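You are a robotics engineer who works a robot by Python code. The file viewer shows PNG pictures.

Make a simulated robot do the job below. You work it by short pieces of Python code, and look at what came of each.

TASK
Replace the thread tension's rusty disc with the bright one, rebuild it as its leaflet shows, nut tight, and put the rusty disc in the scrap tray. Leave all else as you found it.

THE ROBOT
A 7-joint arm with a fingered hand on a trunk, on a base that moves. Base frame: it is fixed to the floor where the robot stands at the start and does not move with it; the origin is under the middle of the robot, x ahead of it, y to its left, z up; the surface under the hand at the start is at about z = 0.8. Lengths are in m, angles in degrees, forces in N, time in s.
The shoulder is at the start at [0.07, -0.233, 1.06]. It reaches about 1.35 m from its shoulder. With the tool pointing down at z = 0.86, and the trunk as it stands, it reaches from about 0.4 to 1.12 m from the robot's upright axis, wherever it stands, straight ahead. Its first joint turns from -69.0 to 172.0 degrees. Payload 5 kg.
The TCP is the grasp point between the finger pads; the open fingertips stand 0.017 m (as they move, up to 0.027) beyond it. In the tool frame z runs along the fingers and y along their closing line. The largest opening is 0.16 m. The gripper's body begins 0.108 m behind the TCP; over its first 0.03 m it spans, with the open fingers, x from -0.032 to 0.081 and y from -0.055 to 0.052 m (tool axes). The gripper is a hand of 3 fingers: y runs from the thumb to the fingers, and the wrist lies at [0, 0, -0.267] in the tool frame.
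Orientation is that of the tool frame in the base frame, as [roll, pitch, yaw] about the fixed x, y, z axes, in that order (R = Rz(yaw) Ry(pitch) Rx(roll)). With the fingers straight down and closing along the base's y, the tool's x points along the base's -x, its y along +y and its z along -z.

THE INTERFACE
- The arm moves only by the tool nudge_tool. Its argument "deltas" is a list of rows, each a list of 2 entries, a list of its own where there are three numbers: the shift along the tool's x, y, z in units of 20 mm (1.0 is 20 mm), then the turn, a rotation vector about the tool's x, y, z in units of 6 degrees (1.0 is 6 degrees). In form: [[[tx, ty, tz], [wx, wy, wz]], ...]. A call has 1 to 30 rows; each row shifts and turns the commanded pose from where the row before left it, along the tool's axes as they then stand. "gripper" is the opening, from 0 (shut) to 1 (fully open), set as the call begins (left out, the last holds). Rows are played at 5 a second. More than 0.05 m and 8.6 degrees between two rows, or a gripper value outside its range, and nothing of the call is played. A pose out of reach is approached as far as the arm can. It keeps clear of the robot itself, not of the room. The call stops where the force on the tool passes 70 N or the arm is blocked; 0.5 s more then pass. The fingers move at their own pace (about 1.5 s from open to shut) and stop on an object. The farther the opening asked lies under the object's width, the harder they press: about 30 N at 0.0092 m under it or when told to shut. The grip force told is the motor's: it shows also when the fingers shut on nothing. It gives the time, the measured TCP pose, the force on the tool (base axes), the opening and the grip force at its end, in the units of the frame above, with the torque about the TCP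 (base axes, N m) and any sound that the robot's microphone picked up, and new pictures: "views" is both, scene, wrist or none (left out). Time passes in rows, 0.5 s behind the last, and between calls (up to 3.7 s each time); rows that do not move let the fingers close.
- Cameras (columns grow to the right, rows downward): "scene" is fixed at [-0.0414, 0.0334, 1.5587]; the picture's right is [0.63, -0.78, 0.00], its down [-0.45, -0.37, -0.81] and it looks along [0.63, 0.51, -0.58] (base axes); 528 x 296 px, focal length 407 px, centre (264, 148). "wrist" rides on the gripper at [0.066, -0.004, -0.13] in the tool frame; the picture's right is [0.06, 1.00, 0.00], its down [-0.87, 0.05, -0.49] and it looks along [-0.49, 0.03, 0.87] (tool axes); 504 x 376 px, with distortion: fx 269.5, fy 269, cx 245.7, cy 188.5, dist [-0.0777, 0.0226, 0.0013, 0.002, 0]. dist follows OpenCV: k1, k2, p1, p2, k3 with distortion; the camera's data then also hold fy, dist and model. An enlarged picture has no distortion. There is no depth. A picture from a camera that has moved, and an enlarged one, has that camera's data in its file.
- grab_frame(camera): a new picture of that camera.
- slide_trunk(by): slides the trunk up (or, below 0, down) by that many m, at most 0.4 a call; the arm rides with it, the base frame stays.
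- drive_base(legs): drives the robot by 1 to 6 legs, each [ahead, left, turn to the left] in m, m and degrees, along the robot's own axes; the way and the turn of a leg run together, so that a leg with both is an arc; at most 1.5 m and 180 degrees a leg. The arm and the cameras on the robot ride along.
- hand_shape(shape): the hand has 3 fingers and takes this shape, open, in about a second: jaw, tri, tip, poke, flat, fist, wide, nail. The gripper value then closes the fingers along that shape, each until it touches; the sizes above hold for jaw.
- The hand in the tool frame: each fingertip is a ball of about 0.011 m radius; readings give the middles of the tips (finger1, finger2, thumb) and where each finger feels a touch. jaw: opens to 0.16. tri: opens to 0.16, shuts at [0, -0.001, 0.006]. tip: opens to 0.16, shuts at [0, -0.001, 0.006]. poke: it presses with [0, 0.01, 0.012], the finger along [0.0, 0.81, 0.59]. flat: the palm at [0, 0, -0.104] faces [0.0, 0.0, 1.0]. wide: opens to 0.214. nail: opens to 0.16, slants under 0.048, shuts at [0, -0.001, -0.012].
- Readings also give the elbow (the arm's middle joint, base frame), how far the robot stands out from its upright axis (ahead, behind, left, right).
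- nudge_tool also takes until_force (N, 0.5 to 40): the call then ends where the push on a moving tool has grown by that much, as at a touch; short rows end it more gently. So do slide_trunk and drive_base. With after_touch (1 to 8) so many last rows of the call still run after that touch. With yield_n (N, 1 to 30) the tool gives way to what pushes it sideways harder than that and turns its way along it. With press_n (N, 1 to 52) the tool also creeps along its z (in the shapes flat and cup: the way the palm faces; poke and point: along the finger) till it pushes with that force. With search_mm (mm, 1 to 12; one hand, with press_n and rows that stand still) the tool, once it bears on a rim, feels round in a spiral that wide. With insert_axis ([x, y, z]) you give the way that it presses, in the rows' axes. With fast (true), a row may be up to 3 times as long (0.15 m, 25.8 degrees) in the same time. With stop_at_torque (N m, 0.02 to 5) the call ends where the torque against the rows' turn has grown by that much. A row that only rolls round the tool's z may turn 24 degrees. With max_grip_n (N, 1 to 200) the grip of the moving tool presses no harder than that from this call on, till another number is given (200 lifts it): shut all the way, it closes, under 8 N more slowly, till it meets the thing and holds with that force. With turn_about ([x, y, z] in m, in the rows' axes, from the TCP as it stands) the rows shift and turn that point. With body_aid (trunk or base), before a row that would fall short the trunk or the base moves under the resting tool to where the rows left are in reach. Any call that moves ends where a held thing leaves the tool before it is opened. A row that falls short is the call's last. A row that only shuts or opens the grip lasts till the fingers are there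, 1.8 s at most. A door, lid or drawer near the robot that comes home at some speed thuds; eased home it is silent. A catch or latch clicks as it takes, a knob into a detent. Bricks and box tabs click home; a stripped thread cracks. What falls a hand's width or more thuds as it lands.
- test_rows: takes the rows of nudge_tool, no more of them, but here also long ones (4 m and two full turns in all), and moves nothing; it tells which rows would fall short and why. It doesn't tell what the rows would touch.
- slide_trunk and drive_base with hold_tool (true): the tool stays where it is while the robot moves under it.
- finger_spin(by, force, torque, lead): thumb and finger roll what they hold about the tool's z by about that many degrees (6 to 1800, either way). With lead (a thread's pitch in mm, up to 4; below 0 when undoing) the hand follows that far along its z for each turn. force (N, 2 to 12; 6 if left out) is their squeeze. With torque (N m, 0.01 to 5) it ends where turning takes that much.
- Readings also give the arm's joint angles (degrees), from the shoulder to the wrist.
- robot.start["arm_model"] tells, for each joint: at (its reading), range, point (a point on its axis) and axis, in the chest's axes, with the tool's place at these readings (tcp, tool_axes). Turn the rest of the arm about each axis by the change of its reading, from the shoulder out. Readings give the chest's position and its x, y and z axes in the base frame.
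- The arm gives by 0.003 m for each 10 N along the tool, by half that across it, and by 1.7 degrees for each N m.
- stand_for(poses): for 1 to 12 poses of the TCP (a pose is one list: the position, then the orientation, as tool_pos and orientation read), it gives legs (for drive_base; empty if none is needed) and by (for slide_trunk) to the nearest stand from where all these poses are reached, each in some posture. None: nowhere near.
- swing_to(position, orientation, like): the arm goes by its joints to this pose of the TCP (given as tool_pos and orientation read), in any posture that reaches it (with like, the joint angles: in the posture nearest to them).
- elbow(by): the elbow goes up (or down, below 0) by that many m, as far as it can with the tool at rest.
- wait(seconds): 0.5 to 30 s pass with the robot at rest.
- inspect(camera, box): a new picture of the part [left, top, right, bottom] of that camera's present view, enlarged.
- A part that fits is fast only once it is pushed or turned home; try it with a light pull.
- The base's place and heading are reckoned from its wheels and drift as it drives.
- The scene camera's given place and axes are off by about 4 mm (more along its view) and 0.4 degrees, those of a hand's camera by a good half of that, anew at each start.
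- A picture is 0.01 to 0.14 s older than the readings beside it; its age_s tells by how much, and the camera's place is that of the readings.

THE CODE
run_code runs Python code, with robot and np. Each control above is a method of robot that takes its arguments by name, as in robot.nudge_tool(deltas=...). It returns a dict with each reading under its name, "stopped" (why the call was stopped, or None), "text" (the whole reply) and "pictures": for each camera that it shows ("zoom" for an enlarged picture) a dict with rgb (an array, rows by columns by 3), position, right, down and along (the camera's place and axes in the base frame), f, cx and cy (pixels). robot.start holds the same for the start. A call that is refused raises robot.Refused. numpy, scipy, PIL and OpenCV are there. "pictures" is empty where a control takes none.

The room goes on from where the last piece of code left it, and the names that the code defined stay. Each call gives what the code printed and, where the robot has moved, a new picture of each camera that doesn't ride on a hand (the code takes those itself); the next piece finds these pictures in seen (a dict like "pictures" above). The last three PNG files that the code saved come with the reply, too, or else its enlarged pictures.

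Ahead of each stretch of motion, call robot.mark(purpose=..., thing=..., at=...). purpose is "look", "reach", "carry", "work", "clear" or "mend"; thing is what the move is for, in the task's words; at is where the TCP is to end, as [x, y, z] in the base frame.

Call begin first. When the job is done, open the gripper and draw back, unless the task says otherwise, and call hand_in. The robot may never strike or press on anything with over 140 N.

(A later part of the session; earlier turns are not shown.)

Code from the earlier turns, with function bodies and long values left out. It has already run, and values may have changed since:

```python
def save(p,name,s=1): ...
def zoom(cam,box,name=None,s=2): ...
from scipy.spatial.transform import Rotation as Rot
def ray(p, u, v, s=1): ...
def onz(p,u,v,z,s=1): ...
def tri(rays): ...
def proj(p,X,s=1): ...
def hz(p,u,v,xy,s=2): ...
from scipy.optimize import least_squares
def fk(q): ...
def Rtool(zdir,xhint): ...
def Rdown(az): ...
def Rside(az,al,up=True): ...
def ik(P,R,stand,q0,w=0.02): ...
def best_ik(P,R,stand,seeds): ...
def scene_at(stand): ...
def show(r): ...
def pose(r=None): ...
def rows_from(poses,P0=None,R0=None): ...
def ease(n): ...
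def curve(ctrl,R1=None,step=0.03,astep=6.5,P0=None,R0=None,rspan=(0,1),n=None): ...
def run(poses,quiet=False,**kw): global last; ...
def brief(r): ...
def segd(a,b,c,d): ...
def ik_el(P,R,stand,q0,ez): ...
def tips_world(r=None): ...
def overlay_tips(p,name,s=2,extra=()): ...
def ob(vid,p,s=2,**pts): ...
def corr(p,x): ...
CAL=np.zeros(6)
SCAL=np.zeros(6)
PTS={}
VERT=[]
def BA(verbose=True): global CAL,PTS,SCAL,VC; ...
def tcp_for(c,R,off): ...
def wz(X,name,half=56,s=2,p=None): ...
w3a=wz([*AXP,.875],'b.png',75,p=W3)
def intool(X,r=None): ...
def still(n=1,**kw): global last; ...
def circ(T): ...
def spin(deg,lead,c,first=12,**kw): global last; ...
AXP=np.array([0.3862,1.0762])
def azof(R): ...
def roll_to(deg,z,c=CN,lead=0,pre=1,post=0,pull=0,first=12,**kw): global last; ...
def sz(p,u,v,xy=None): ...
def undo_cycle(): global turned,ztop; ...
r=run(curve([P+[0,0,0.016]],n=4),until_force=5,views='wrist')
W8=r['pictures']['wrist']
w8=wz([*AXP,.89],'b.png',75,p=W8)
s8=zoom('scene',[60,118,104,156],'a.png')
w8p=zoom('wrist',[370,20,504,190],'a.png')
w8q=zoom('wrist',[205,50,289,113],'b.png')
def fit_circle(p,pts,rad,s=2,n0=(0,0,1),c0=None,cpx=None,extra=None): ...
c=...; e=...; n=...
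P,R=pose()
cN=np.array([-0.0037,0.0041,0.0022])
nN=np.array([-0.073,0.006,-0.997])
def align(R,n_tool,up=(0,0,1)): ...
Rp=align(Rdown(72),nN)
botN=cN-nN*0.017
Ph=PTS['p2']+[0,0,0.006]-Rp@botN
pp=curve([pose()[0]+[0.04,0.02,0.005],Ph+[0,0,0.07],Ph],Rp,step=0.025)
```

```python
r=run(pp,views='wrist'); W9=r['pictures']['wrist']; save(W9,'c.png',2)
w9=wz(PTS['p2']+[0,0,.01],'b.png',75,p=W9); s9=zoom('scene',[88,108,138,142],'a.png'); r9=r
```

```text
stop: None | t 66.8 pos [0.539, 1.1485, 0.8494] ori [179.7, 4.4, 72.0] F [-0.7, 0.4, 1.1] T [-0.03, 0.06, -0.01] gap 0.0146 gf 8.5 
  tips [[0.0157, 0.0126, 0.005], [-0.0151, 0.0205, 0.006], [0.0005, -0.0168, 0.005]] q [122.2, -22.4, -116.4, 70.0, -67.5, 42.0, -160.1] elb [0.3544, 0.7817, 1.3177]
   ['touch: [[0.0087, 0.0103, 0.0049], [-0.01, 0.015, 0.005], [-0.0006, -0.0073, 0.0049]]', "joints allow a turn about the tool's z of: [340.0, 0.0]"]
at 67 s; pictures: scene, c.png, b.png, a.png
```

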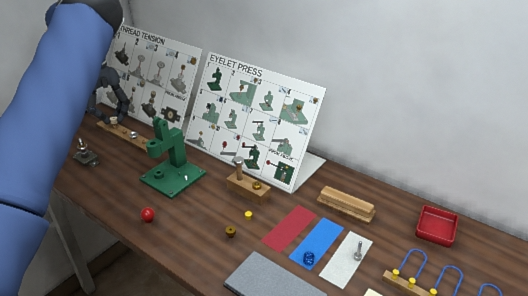

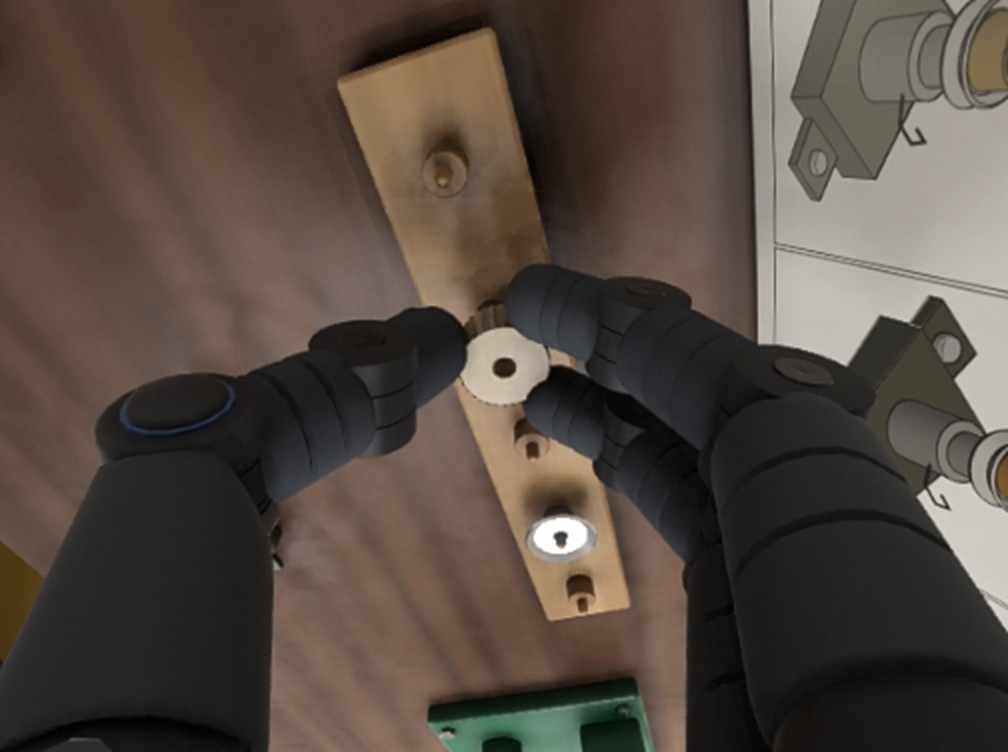

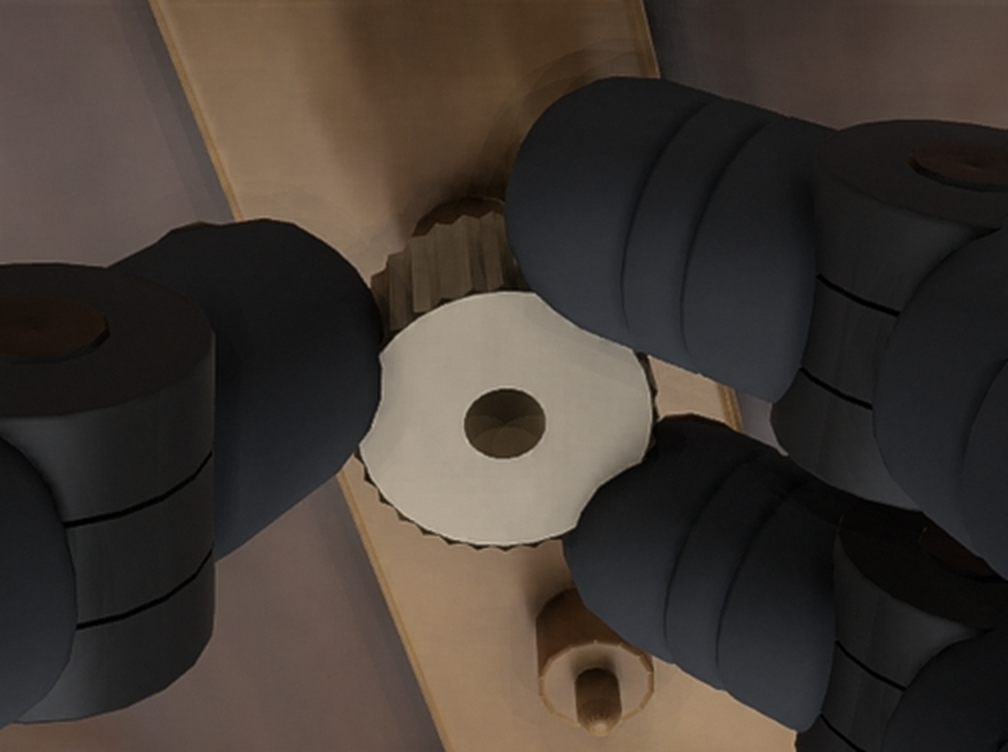

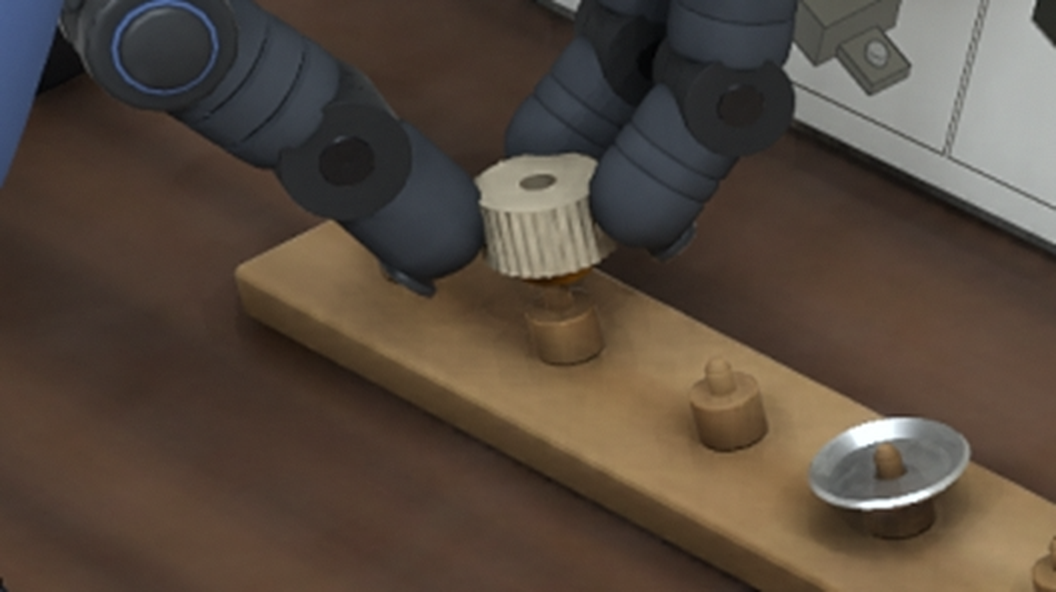

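```python
print(W9['position'],w9['position'])
w9a=zoom('wrist',[180,55,264,118],'a.png'); w9b=zoom('wrist',[222,205,334,315],'b.png')
def posefromcam(p):
    Rc=np.c_[p['right'],p['down'],p['along']]; return p['position']-Rc@CT, Rc@CR
P,R=pose(r9); Rc=np.c_[W9['right'],W9['down'],W9['along']]; CT=Rc.T@(W9['position']-P); CR=Rc.T@R
print(posefromcam(w9b)[0])
```

```text
[0.5576 1.2223 0.9745] [0.5576 1.2223 0.9745]
[0.539  1.1485 0.8494]
at 67 s; pictures: a.png, b.png
```

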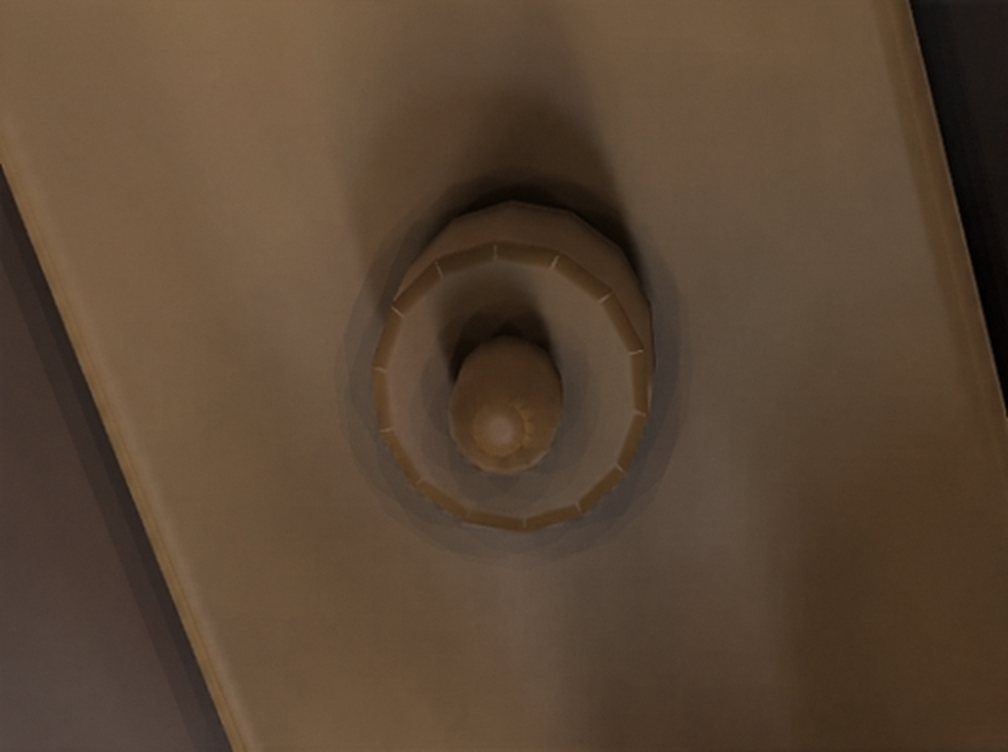

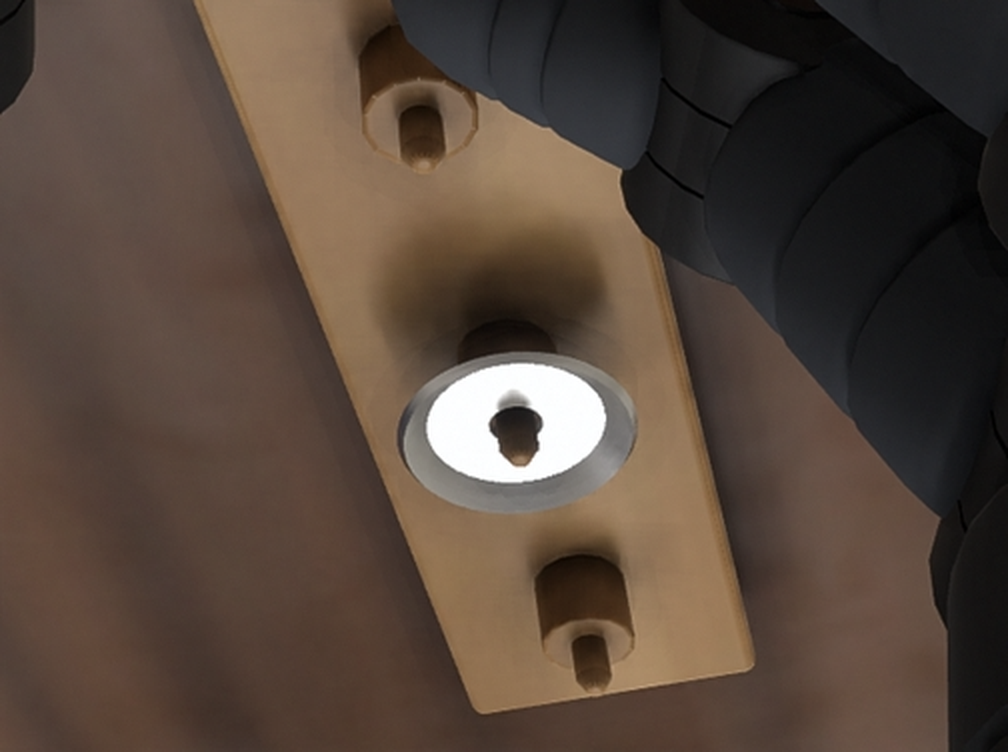

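```python
ob('W9',w9a,p1=(499,429),s1=(510,386))
ob('W9',w9b,p3=(423,166),s3=(420,118),p4=(521,461),rim4=(517,432),p5=(596,692),s5=(588,643))
ob('W9',w9,nut9=(505,423)); ob('S',s9,nut9=(538,182))
BA()
w9c=corr(w9,VC['W9'])
c,n,e=fit_circle(w9c,[(500,293),(445,304),(400,329),(360,448),(385,494),(440,531),(500,544),(555,536),(650,405),(638,366)],0.0122,extra=[(w9c,505,423,2,0.0002)]); print(c,n,e,'bottom',c-n*0.017, 'peg',(PTS['s1']+PTS['s3'])/2)
```

```text
cal [ 0.7879 -1.8067  1.8562] [-0.3176  0.1385 -0.3094] scene [ -0.8075  -8.8643 -18.8801] [-0.7182  0.3515  0.1484] cost 67.79586797012729
   nut [0.3856 1.0768 0.8887]
   nut9 [0.5425 1.1437 0.8482]
   nutB [0.3857 1.0768 0.889 ]
   p1 [0.5378 1.1913 0.8279]
   p2 [0.54   1.1411 0.8288]
   p3 [0.541  1.0916 0.8298]
   p4 [0.5426 1.0413 0.8299]
   p5 [0.5443 0.9915 0.8302]
   rim4 [0.5427 1.0416 0.8261]
   s1 [0.5376 1.1916 0.8215]
   s2 [0.54   1.1412 0.8214]
   s3 [0.5411 1.0916 0.8226]
   s5 [0.5443 0.9915 0.8231]
   scrL [0.3844 1.1183 0.809 ]
   scrR [0.3874 1.0346 0.8076]
   tabc [0.3758 1.0253 0.803 ]
   wire [0.3977 1.0543 0.8377]
[0.5424 1.1436 0.8482] [-0.0111  0.0231  0.9997] 0.36350720760033034 bottom [0.5426 1.1432 0.8312] peg [0.5393 1.1416 0.8221]
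at 67 s; pictures: none, as the robot has not moved
```

```python
P,R=pose(); d=np.array([-0.0029,-0.002,0])
pp=[(P+d*0.6+[0,0,0.0005],R),(P+d,R)]+[(P+d+[0,0,-0.002*i],R) for i in range(1,7)]
r=run(pp,until_force=3,views='wrist')
w10=wz(PTS['p2']+[0,0,.01],'b.png',75,p=r['pictures']['wrist']); s10=zoom('scene',[88,108,138,142],'a.png')
```

```text
stop: stopped in row 8: the force on the tool changed by as much as was asked; the commanded pose now lies on the row's line, as far along as the tool got | t 68.8 pos [0.5361, 1.1463, 0.8426] ori [179.6, 4.3, 72.0] F [0.1, 1.0, 1.7] T [-0.02, -0.05, -0.02] gap 0.0133 gf 10.9 
  tips [[0.0157, 0.0126, 0.005], [-0.0151, 0.0205, 0.006], [0.0005, -0.0168, 0.005]] q [121.8, -21.9, -116.1, 71.2, -67.1, 40.9, -159.3] elb [0.3604, 0.7772, 1.3127]
   ['touch: [[0.0085, 0.0104, 0.0063], [-0.0093, 0.0151, 0.0053], [-0.0011, -0.0084, 0.005]]', "joints allow a turn about the tool's z of: [340.0, -10.0]", "stopped in row 8: the force on the tool changed by as much as was asked; the commanded pose now lies on the row's line, as far along as the tool got"]
at 69 s; pictures: scene, b.png, a.png
```

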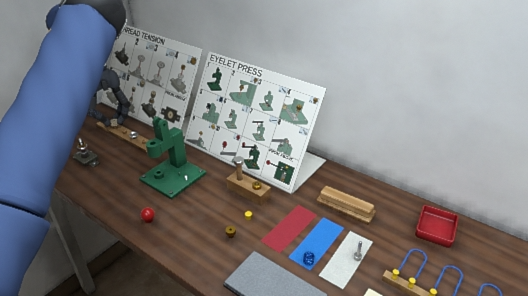

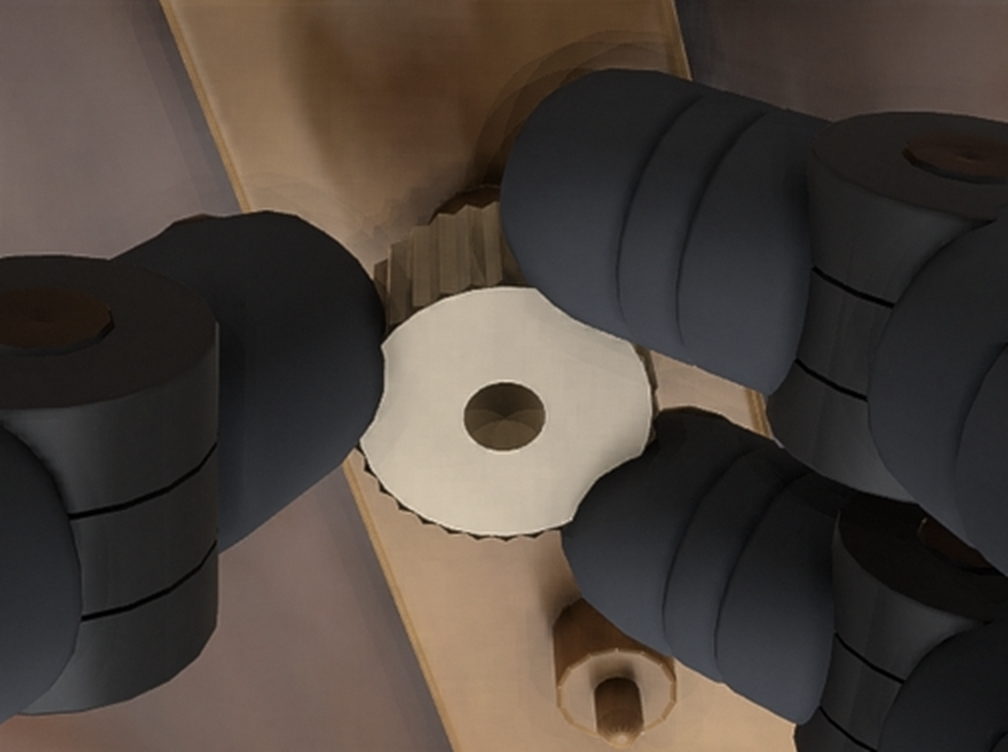

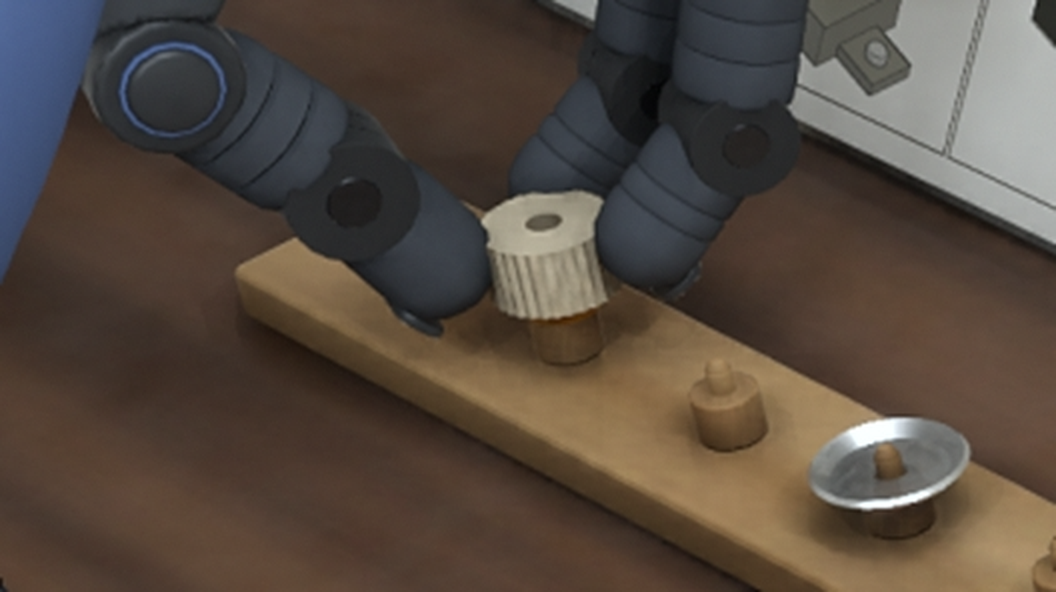

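```python
NUTPOSE=pose(); AXP=np.array([0.3859,1.0767])
P,R=pose()
robot.mark(purpose='clear',thing='thread tension nut',at=list(map(float,P+[0,0,0.03])))
r=run([(P,R),(P,R),(P+[0,0,0.008],R),(P+[0,0,0.025],R)],gripper=0.22,quiet=True)
RD=Rdown(82); CD=np.array([0,0.0035,0.0055])
Pg=tcp_for([*AXP,0.8515],RD,CD)
robot.mark(purpose='reach',thing='upper disc with cup and spring',at=list(map(float,Pg)))
r=run(curve([P+[0,0,0.085],Pg+[0.02,0.01,0.09],Pg+[0,0,0.035]],RD,step=0.028),views='wrist')
W11=r['pictures']['wrist']; w11=wz([*AXP,.86],'b.png',60,p=W11); s11=zoom('scene',[60,122,104,160],'a.png'); save(W11,'c.png',2); r11=r
```

```text
stop: None | t 74.0 pos [0.383, 1.0768, 0.8924] ori [179.7, 0.1, 82.2] F [0.0, 0.3, -0.7] T [0.0, -0.01, 0.01] gap 0.035 gf 0.0 
  tips [[0.0152, 0.0284, 0.0064], [-0.0143, 0.0285, 0.0057], [-0.0003, -0.029, 0.0052]] q [126.8, -8.6, -102.8, 101.6, -63.8, 31.4, -148.8] elb [0.3631, 0.6565, 1.3846]
   ["joints allow a turn about the tool's z of: [320.0, -30.0]"]
at 74 s; pictures: scene, b.png, a.png, c.png
```

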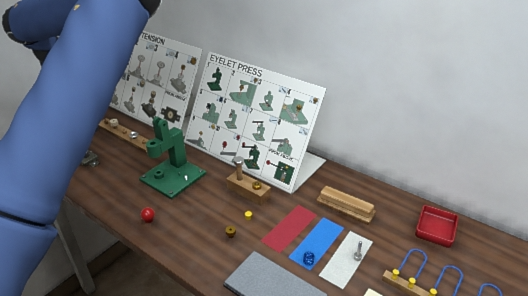

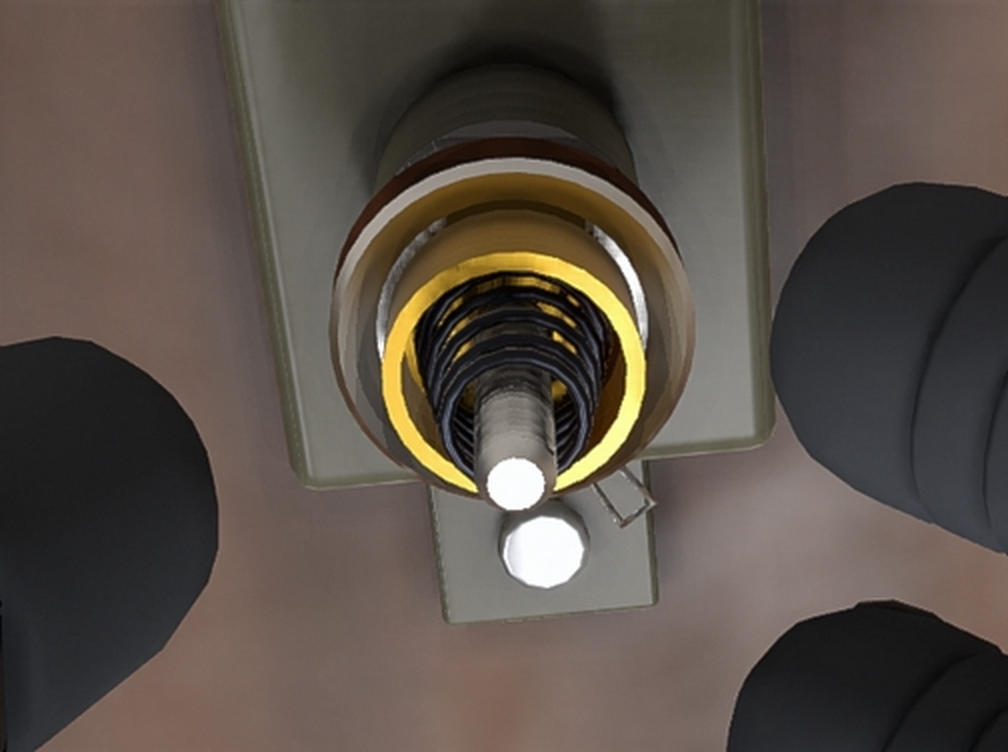

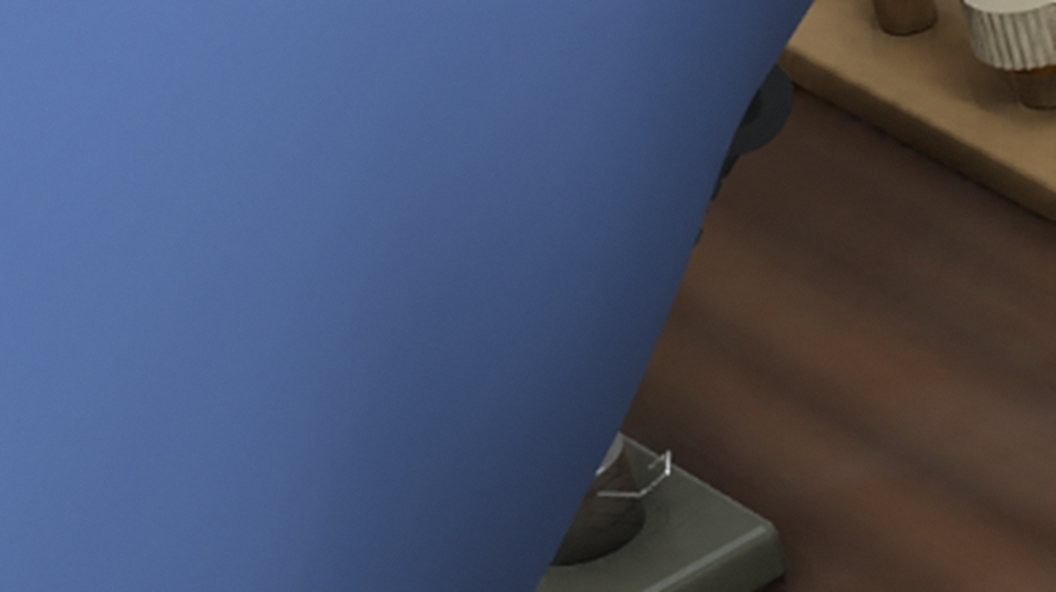

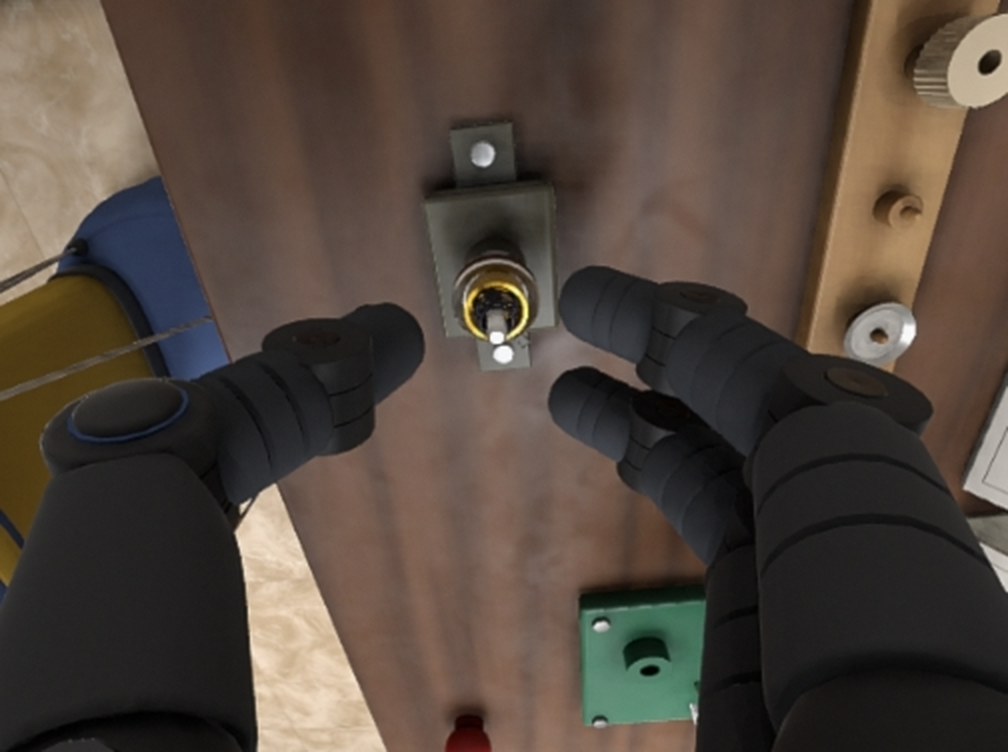

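```python
ob('W11',w11,tip=(516,484),scrR=(544,551),wire=(622,526),cup=(514,373),rimU=(512,329))
ob('S',s8,tip=(494,321),cup=(520,401),rimU=(531,441))
ob('W11',W11,scrL=(483,154))
VERT+= [('nut','tip'),('nut','cup'),('nut','rimU')]
BA()
w11c=corr(w11,VC['W11'])
for n,px in [('tip',57),('tip',82),('cup',264),('rimU',364)]:
    print(n,px/2/w11['f']*((PTS[n]-w11c['position'])@w11c['along'])*1000)
print(intool(PTS['rimU']),intool(PTS['tip']))
```

```text
cal [ 0.809  -1.6358  2.1229] [-0.2689  0.1322 -0.2922] scene [ -1.8071  -7.5802 -17.9365] [-0.6611  0.3786  0.1216] cost 90.70452466573352
   cup [0.3862 1.0771 0.8605]
   nut [0.386 1.077 0.888]
   nut9 [0.5424 1.1435 0.848 ]
   nutB [0.386  1.0769 0.8889]
   p1 [0.5377 1.1912 0.8278]
   p2 [0.54   1.141  0.8286]
   p3 [0.5409 1.0916 0.8296]
   p4 [0.5425 1.0413 0.8298]
   p5 [0.5442 0.9915 0.8301]
   rim4 [0.5426 1.0415 0.8259]
   rimU [0.3861 1.0771 0.8512]
   s1 [0.5375 1.1915 0.8214]
   s2 [0.5399 1.1412 0.8213]
   s3 [0.541  1.0915 0.8224]
   s5 [0.5442 0.9915 0.8229]
   scrL [0.3845 1.1184 0.8085]
   scrR [0.3874 1.0346 0.8075]
   tabc [0.3758 1.0253 0.8028]
   tip [0.3861 1.077  0.8797]
   wire [0.3965 1.0541 0.8405]
tip 3.9603961240638785
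tip 5.6974119679515445
cup 20.314563165911864
rimU 29.336046075142665
[0.0008 0.0028 0.0412] [0.0006 0.003  0.0127]
at 74 s; pictures: none, as the robot has not moved
```

```python
AXP=PTS['tip'][:2].copy(); P,R=pose()
Pg=tcp_for([*AXP,0.8512],RD,[0,0.003,0.005])
r=run(curve([Pg],RD,step=0.008),until_force=3,views='wrist')
W12=r['pictures']['wrist']; w12=wz([*AXP,.857],'b.png',75,p=W12); print(intool(PTS['rimU']))
```

```text
stop: None | t 75.9 pos [0.3827, 1.0791, 0.8564] ori [-179.9, 0.0, 81.7] F [-0.6, 0.2, 0.5] T [0.01, 0.03, 0.02] gap 0.035 gf 0.1 
  tips [[0.0152, 0.0284, 0.0064], [-0.0143, 0.0285, 0.0057], [-0.0003, -0.029, 0.0052]] q [124.2, -9.2, -104.3, 102.3, -62.6, 28.5, -147.6] elb [0.3766, 0.6621, 1.3613]
   ["joints allow a turn about the tool's z of: [320.0, -30.0]"]
[-0.0015  0.0037  0.0052]
at 76 s; pictures: scene, b.png
```

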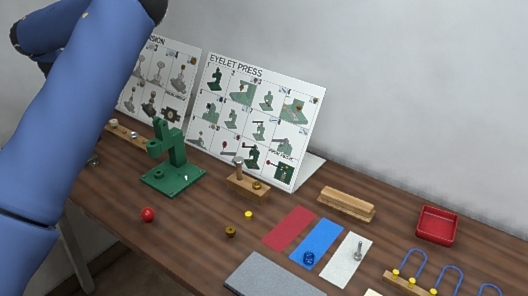

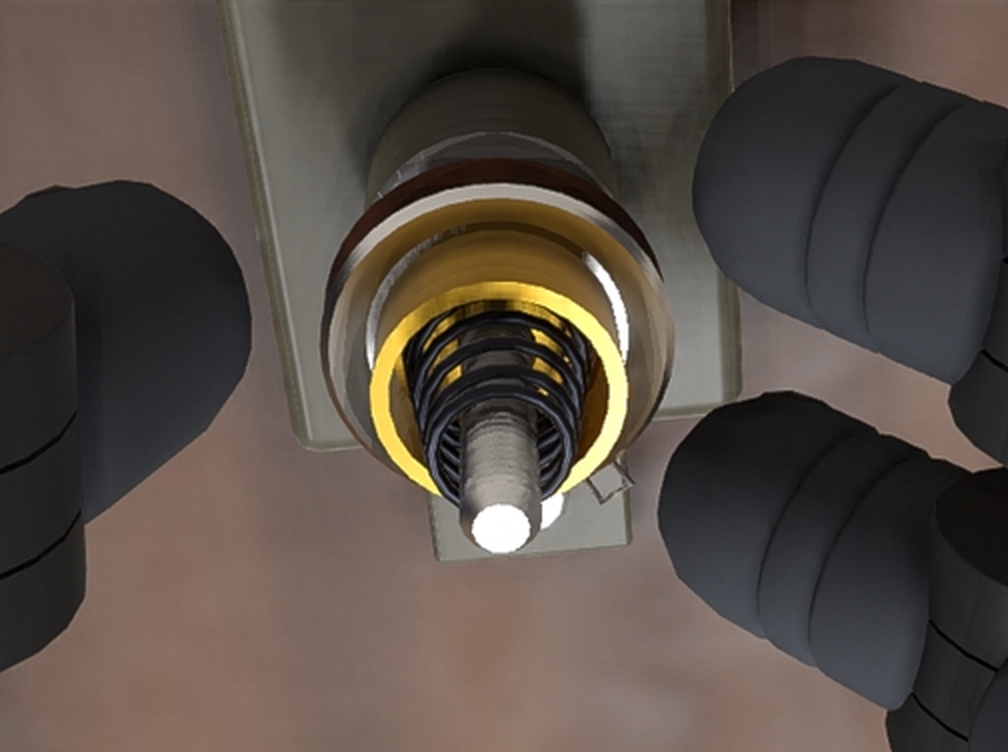

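```python
def t_of(p,X):
    P,R=posefromcam(p); return R.T@(np.array(X)-P)
def axis_fix(p,obs):
    """obs: list of (u,v,name); translation of the camera that fits the known points (tilt as read)"""
    pc=corr(p,CAL); A=np.zeros((3,3));b=np.zeros(3)
    for u,v,X in obs:
        o,d=ray(pc,u,v,2); M=np.eye(3)-np.outer(d,d); A+=M; b+=M@(X-o)
    return np.linalg.solve(A+np.eye(3)*2e-3,b)
c,n,e=fit_circle(corr(w12,CAL),[(498,282),(371,400),(628,395),(410,315),(590,315),(410,478),(590,476)],0.01016); print(t_of(w12,c),n,e)
c,n,e=fit_circle(corr(w12,CAL),[(498,184),(328,345),(670,340),(378,230),(620,232),(372,450),(630,445)],0.01467); print(t_of(w12,c),n,e)
o,d=ray(corr(w12,CAL),501,528,2); X=o+d*(PTS['tip'][2]-o[2])/d[2]; print('tip',X,t_of(w12,X))
```

```text
[-0.001   0.0029 -0.0043] [0.0014 0.0158 0.9999] 0.10538687498156149
[-0.003   0.0032  0.0083] [-0.013   0.094   0.9955] 0.2434204179358647
tip [0.3856 1.0774 0.8797] [-0.0002  0.0027 -0.0243]
at 76 s; pictures: none, as the robot has not moved
```

```python
r=still(3,gripper=0.0,max_grip_n=8)
w13=wz([*AXP,.857],'b.png',75,p=W12); print(circ(r['touch']) if len(r.get('touch',[]))==3 and all(t for t in r['touch']) else r.get('touch'))
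```

```text
stop: None | t 77.4 pos [0.3827, 1.0789, 0.8567] ori [-179.9, 0.0, 81.7] F [-0.2, -0.2, 0.0] T [-0.02, 0.02, 0.01] gap 0.0193 gf 8.0 
  tips [[0.0153, 0.0196, 0.0057], [-0.0148, 0.0206, 0.0062], [-0.0004, -0.0198, 0.0055]] q [124.2, -9.2, -104.3, 102.3, -62.6, 28.5, -147.6] elb [0.3741, 0.6645, 1.3612]
   ['mean force: [-0.19, 0.18, 0.38]', 'touch: [[0.0091, 0.0145, 0.0045], [-0.0107, 0.0138, 0.0052], [-0.0008, -0.0107, 0.0069]]', "joints allow a turn about the tool's z of: [320.0, -30.0]"]
(array([-0.0004,  0.0037]), np.float64(0.014404236032131396))
at 77 s; pictures: scene, b.png
```

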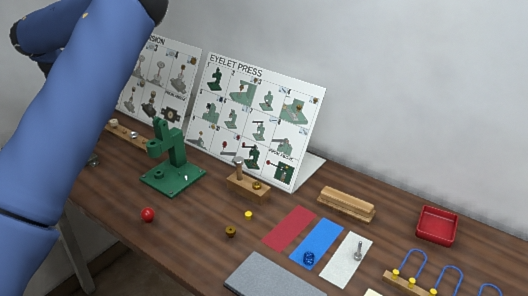

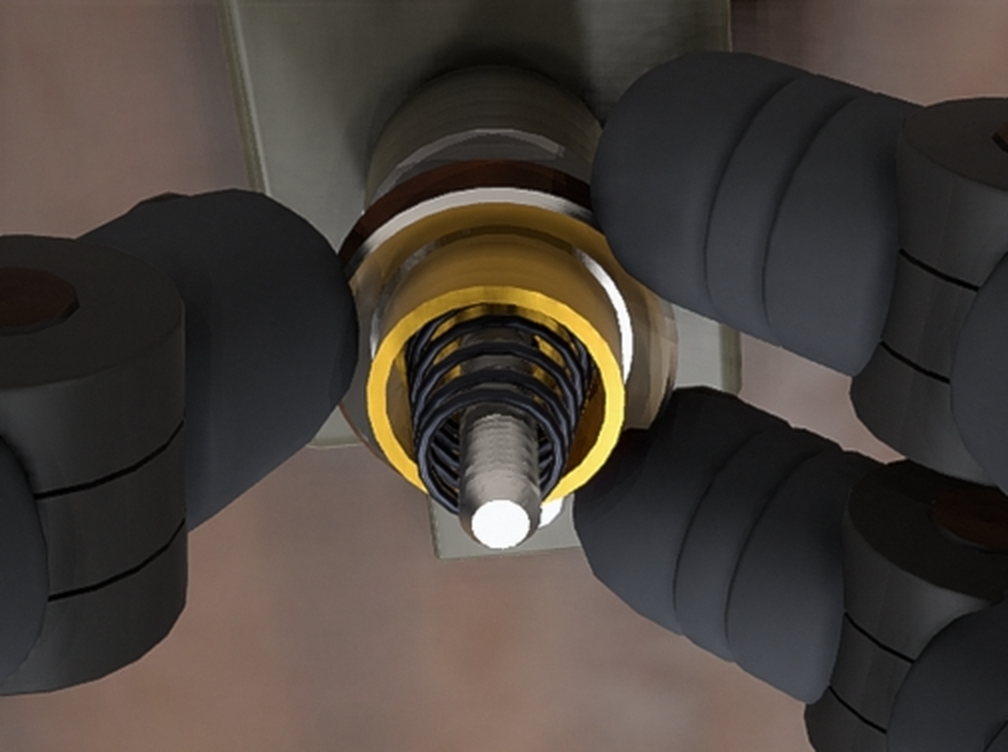

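```python
robot.mark(purpose='carry',thing='upper disc with cup and spring',at=[0.541,1.0915,0.831])
P,R=pose()
r=run(curve([P+[0,0,0.040]],n=9),until_force=4,views='wrist')
W14=r['pictures']['wrist']; w14=wz([*AXP,.895],'b.png',75,p=W14); s14=zoom('scene',[60,118,104,156],'a.png')
```

```text
stop: stopped in row 4: the force on the tool changed by as much as was asked; the commanded pose now lies on the row's line, as far along as the tool got | t 78.8 pos [0.3825, 1.0779, 0.8663] ori [-179.8, -0.2, 82.0] F [0.6, 0.1, 4.2] T [0.0, 0.12, 0.02] gap 0.0141 gf 8.0 
  tips [[0.0151, 0.0163, 0.0051], [-0.0149, 0.0173, 0.0066], [-0.0001, -0.0149, 0.0026]] q [124.8, -8.9, -103.8, 102.3, -62.9, 29.3, -147.8] elb [0.3708, 0.6589, 1.366]
   ['touch: [[0.009, 0.0099, 0.0028], [-0.0107, 0.0116, 0.0027], [-0.0003, -0.0093, 0.0095]]', "joints allow a turn about the tool's z of: [320.0, -30.0]", "stopped in row 4: the force on the tool changed by as much as was asked; the commanded pose now lies on the row's line, as far along as the tool got"]
at 79 s; pictures: scene, b.png, a.png
```

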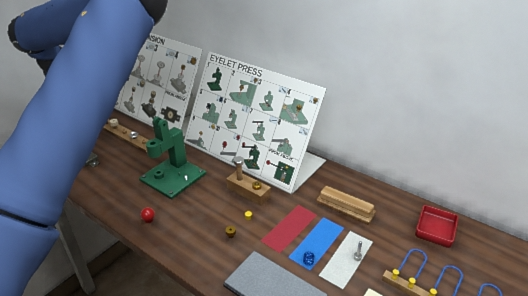

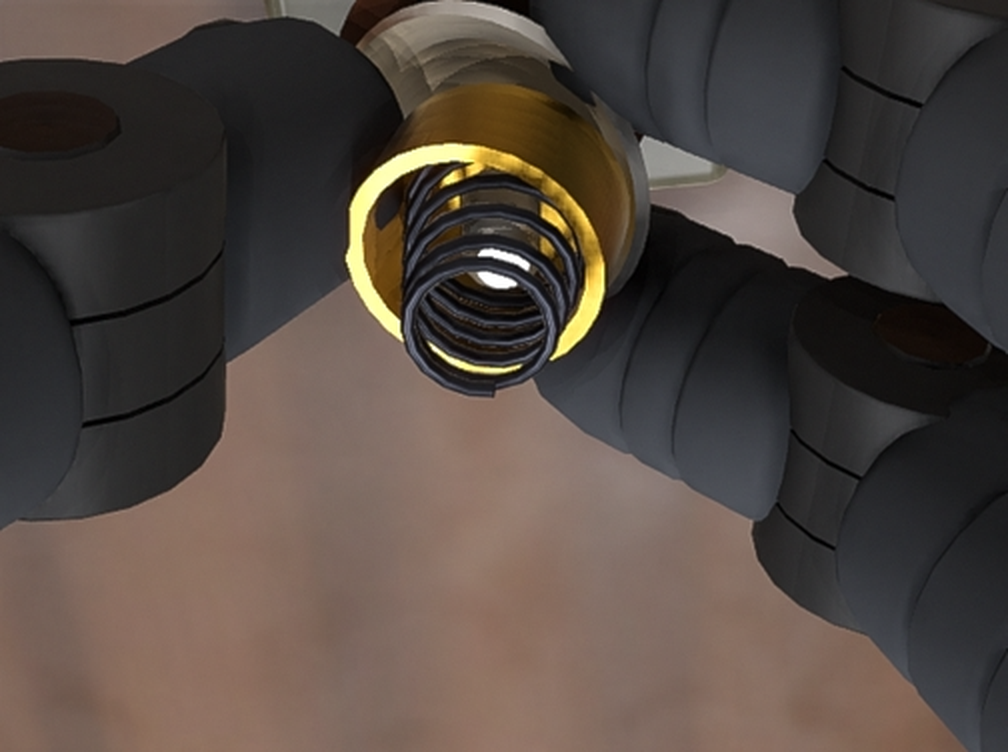

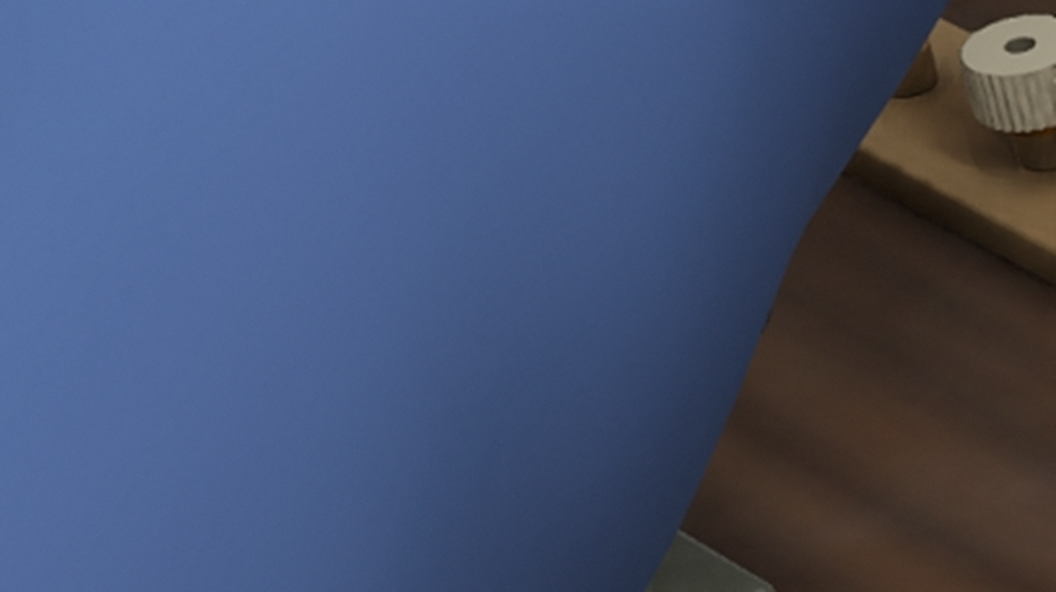

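```python
robot.mark(purpose='mend',thing='upper disc with cup and spring',at=[0.3827,1.0779,0.854])
P,R=pose()
r=run([(P,R),(P+[0,0,-0.001],R),(P+[0,0,-0.004],R),(P+[0,0,-0.008],R),(P+[0,0,-0.011],R)],gripper=0.2,views='wrist')
W15=r['pictures']['wrist']; w15=wz([*AXP,.857],'b.png',75,p=W15)
```

```text
stop: None | t 81.0 pos [0.383, 1.0768, 0.8539] ori [-179.9, -0.1, 81.8] F [-0.6, 0.1, 0.1] T [-0.02, -0.01, 0.0] gap 0.0332 gf 0.0 
  tips [[0.015, 0.0269, 0.0063], [-0.0146, 0.0258, 0.0057], [0.0008, -0.028, 0.0048]] q [124.0, -9.2, -104.3, 102.5, -62.6, 28.2, -147.5] elb [0.3789, 0.6626, 1.3591]
   ["joints allow a turn about the tool's z of: [320.0, -30.0]"]
at 81 s; pictures: scene, b.png
```

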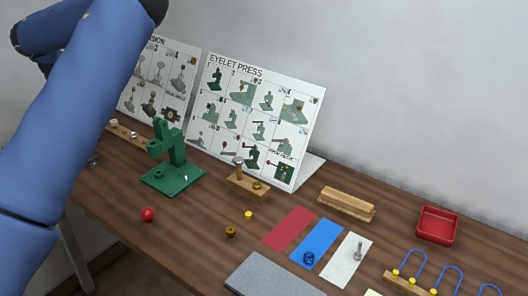

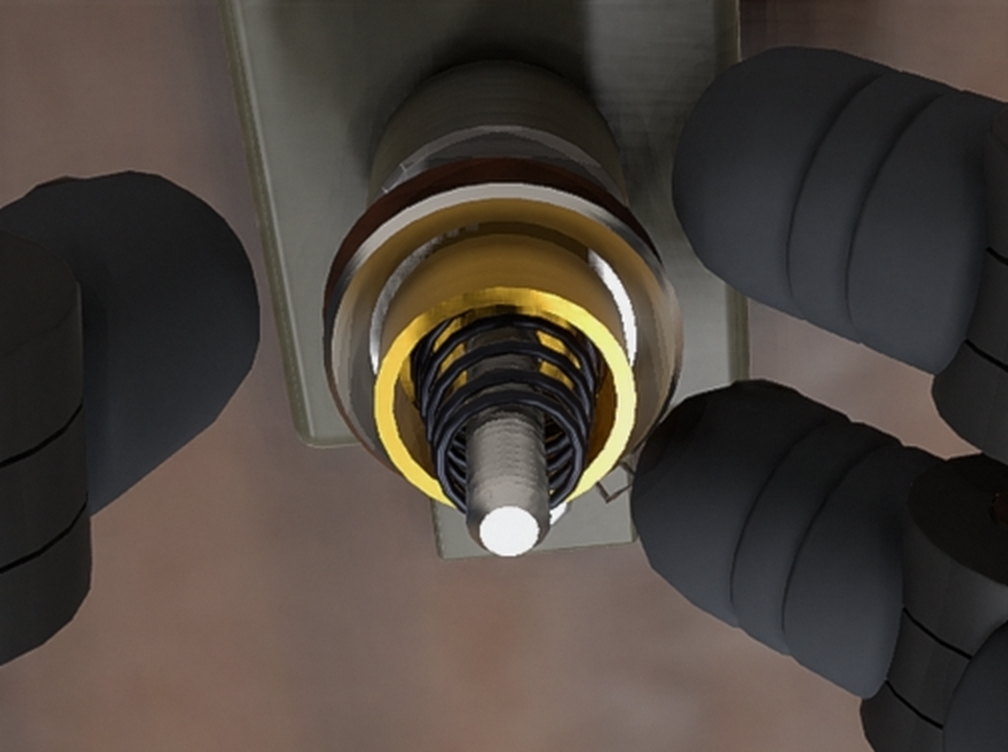

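```python
robot.mark(purpose='reach',thing='upper disc with cup and spring',at=list(map(float,pose()[0])))
P,R=pose(); d=R@np.array([0,0.0005,0])
r=run([(P+d,R)]*3,gripper=0.088,max_grip_n=3)
w16=wz([*AXP,.857],'b.png',75,p=W15)
```

```text
stop: None | t 82.4 pos [0.3835, 1.0768, 0.853] ori [-179.9, -0.1, 81.9] F [-0.7, 0.0, 0.4] T [0.02, -0.02, 0.0] gap 0.02 gf 2.8 
  tips [[0.0147, 0.0206, 0.0053], [-0.0153, 0.0205, 0.0066], [0.0003, -0.0211, 0.0063]] q [124.0, -9.2, -104.4, 102.4, -62.5, 28.2, -147.6] elb [0.378, 0.6616, 1.3574]
   ['mean force: [-0.47, 0.25, 0.22]', 'touch: [[0.009, 0.0145, 0.007], [-0.0106, 0.0138, 0.0062], [-0.0009, -0.0115, 0.0051]]', "joints allow a turn about the tool's z of: [320.0, -30.0]"]
at 82 s; pictures: scene, b.png
```

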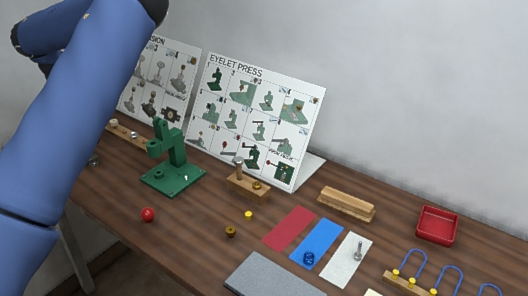

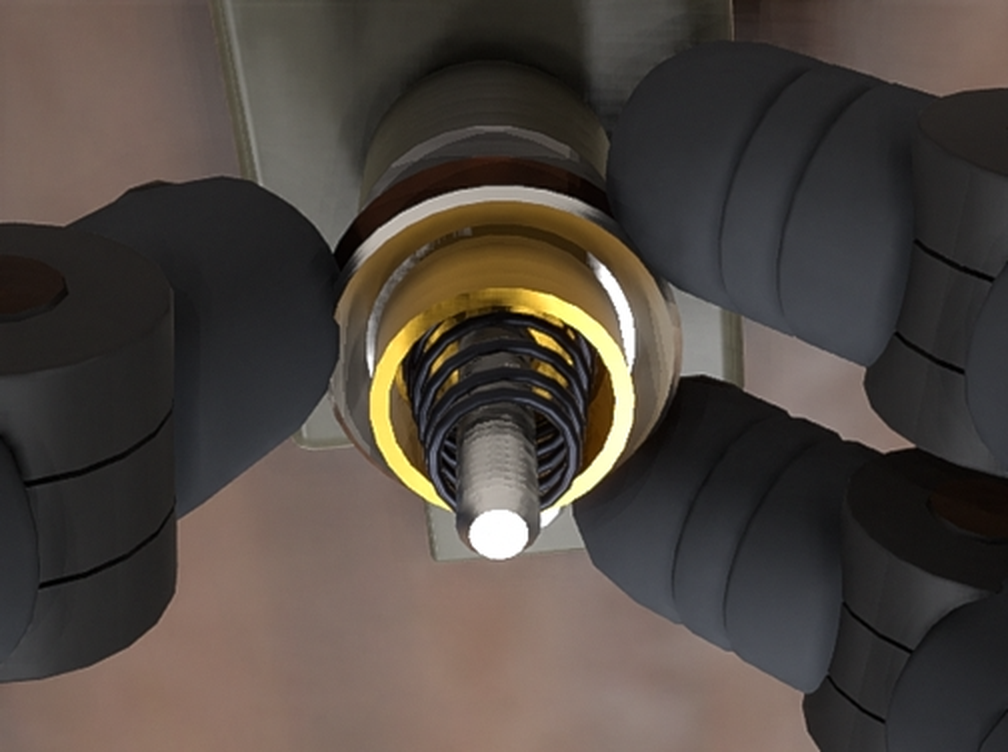

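```python
robot.mark(purpose='carry',thing='upper disc with cup and spring',at=[0.541,1.0915,0.828])
P,R=pose()
r=run([(P+[0,0,0.0015*i],R) for i in range(1,6)],until_force=3)
w17=wz([*AXP,.857],'b.png',75,p=W15)
```

```text
stop: None | t 83.7 pos [0.3824, 1.0762, 0.8615] ori [-179.9, -0.1, 81.9] F [-1.6, -0.6, -1.0] T [0.03, 0.0, 0.01] gap 0.0191 gf 2.9 
  tips [[0.0147, 0.0206, 0.0053], [-0.0153, 0.0205, 0.0066], [0.0003, -0.0211, 0.0063]] q [124.4, -9.1, -104.1, 102.2, -62.8, 28.8, -147.8] elb [0.3734, 0.6613, 1.3671]
   ['touch: [[0.0096, 0.0151, 0.0029], [-0.0105, 0.0142, 0.0018], [-0.0012, -0.011, 0.0019]]', "joints allow a turn about the tool's z of: [320.0, -30.0]"]
at 84 s; pictures: scene, b.png
```

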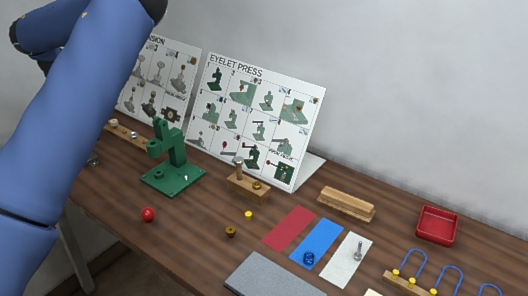

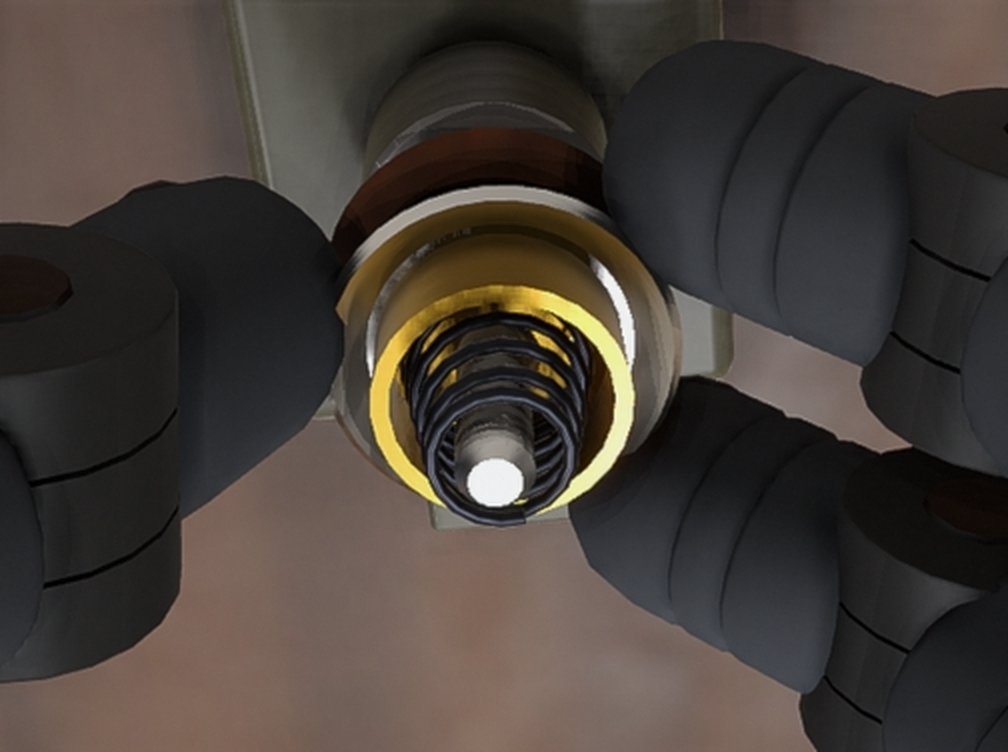

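```python
P,R=pose()
r=run(curve([P+[0,0,0.034]],n=8),until_force=3,views='wrist')
W18=r['pictures']['wrist']; w18=wz(P+[0.003,0,0.03],'b.png',75,p=W18); s18=zoom('scene',[60,118,104,156],'a.png')
```

```text
stop: None | t 85.7 pos [0.3832, 1.0768, 0.8956] ori [-179.9, -0.2, 81.8] F [0.0, 0.5, -1.2] T [0.03, -0.03, 0.0] gap 0.0172 gf 3.0 
  tips [[0.0156, 0.0191, 0.0061], [-0.0146, 0.0183, 0.0057], [0.0004, -0.0173, 0.0034]] q [126.6, -8.4, -102.5, 101.5, -64.0, 31.6, -148.6] elb [0.3634, 0.6553, 1.383]
   ['touch: [-, -, [-0.0002, -0.0075, 0.0003]]', "joints allow a turn about the tool's z of: [320.0, -30.0]"]
at 86 s; pictures: scene, b.png, a.png
```

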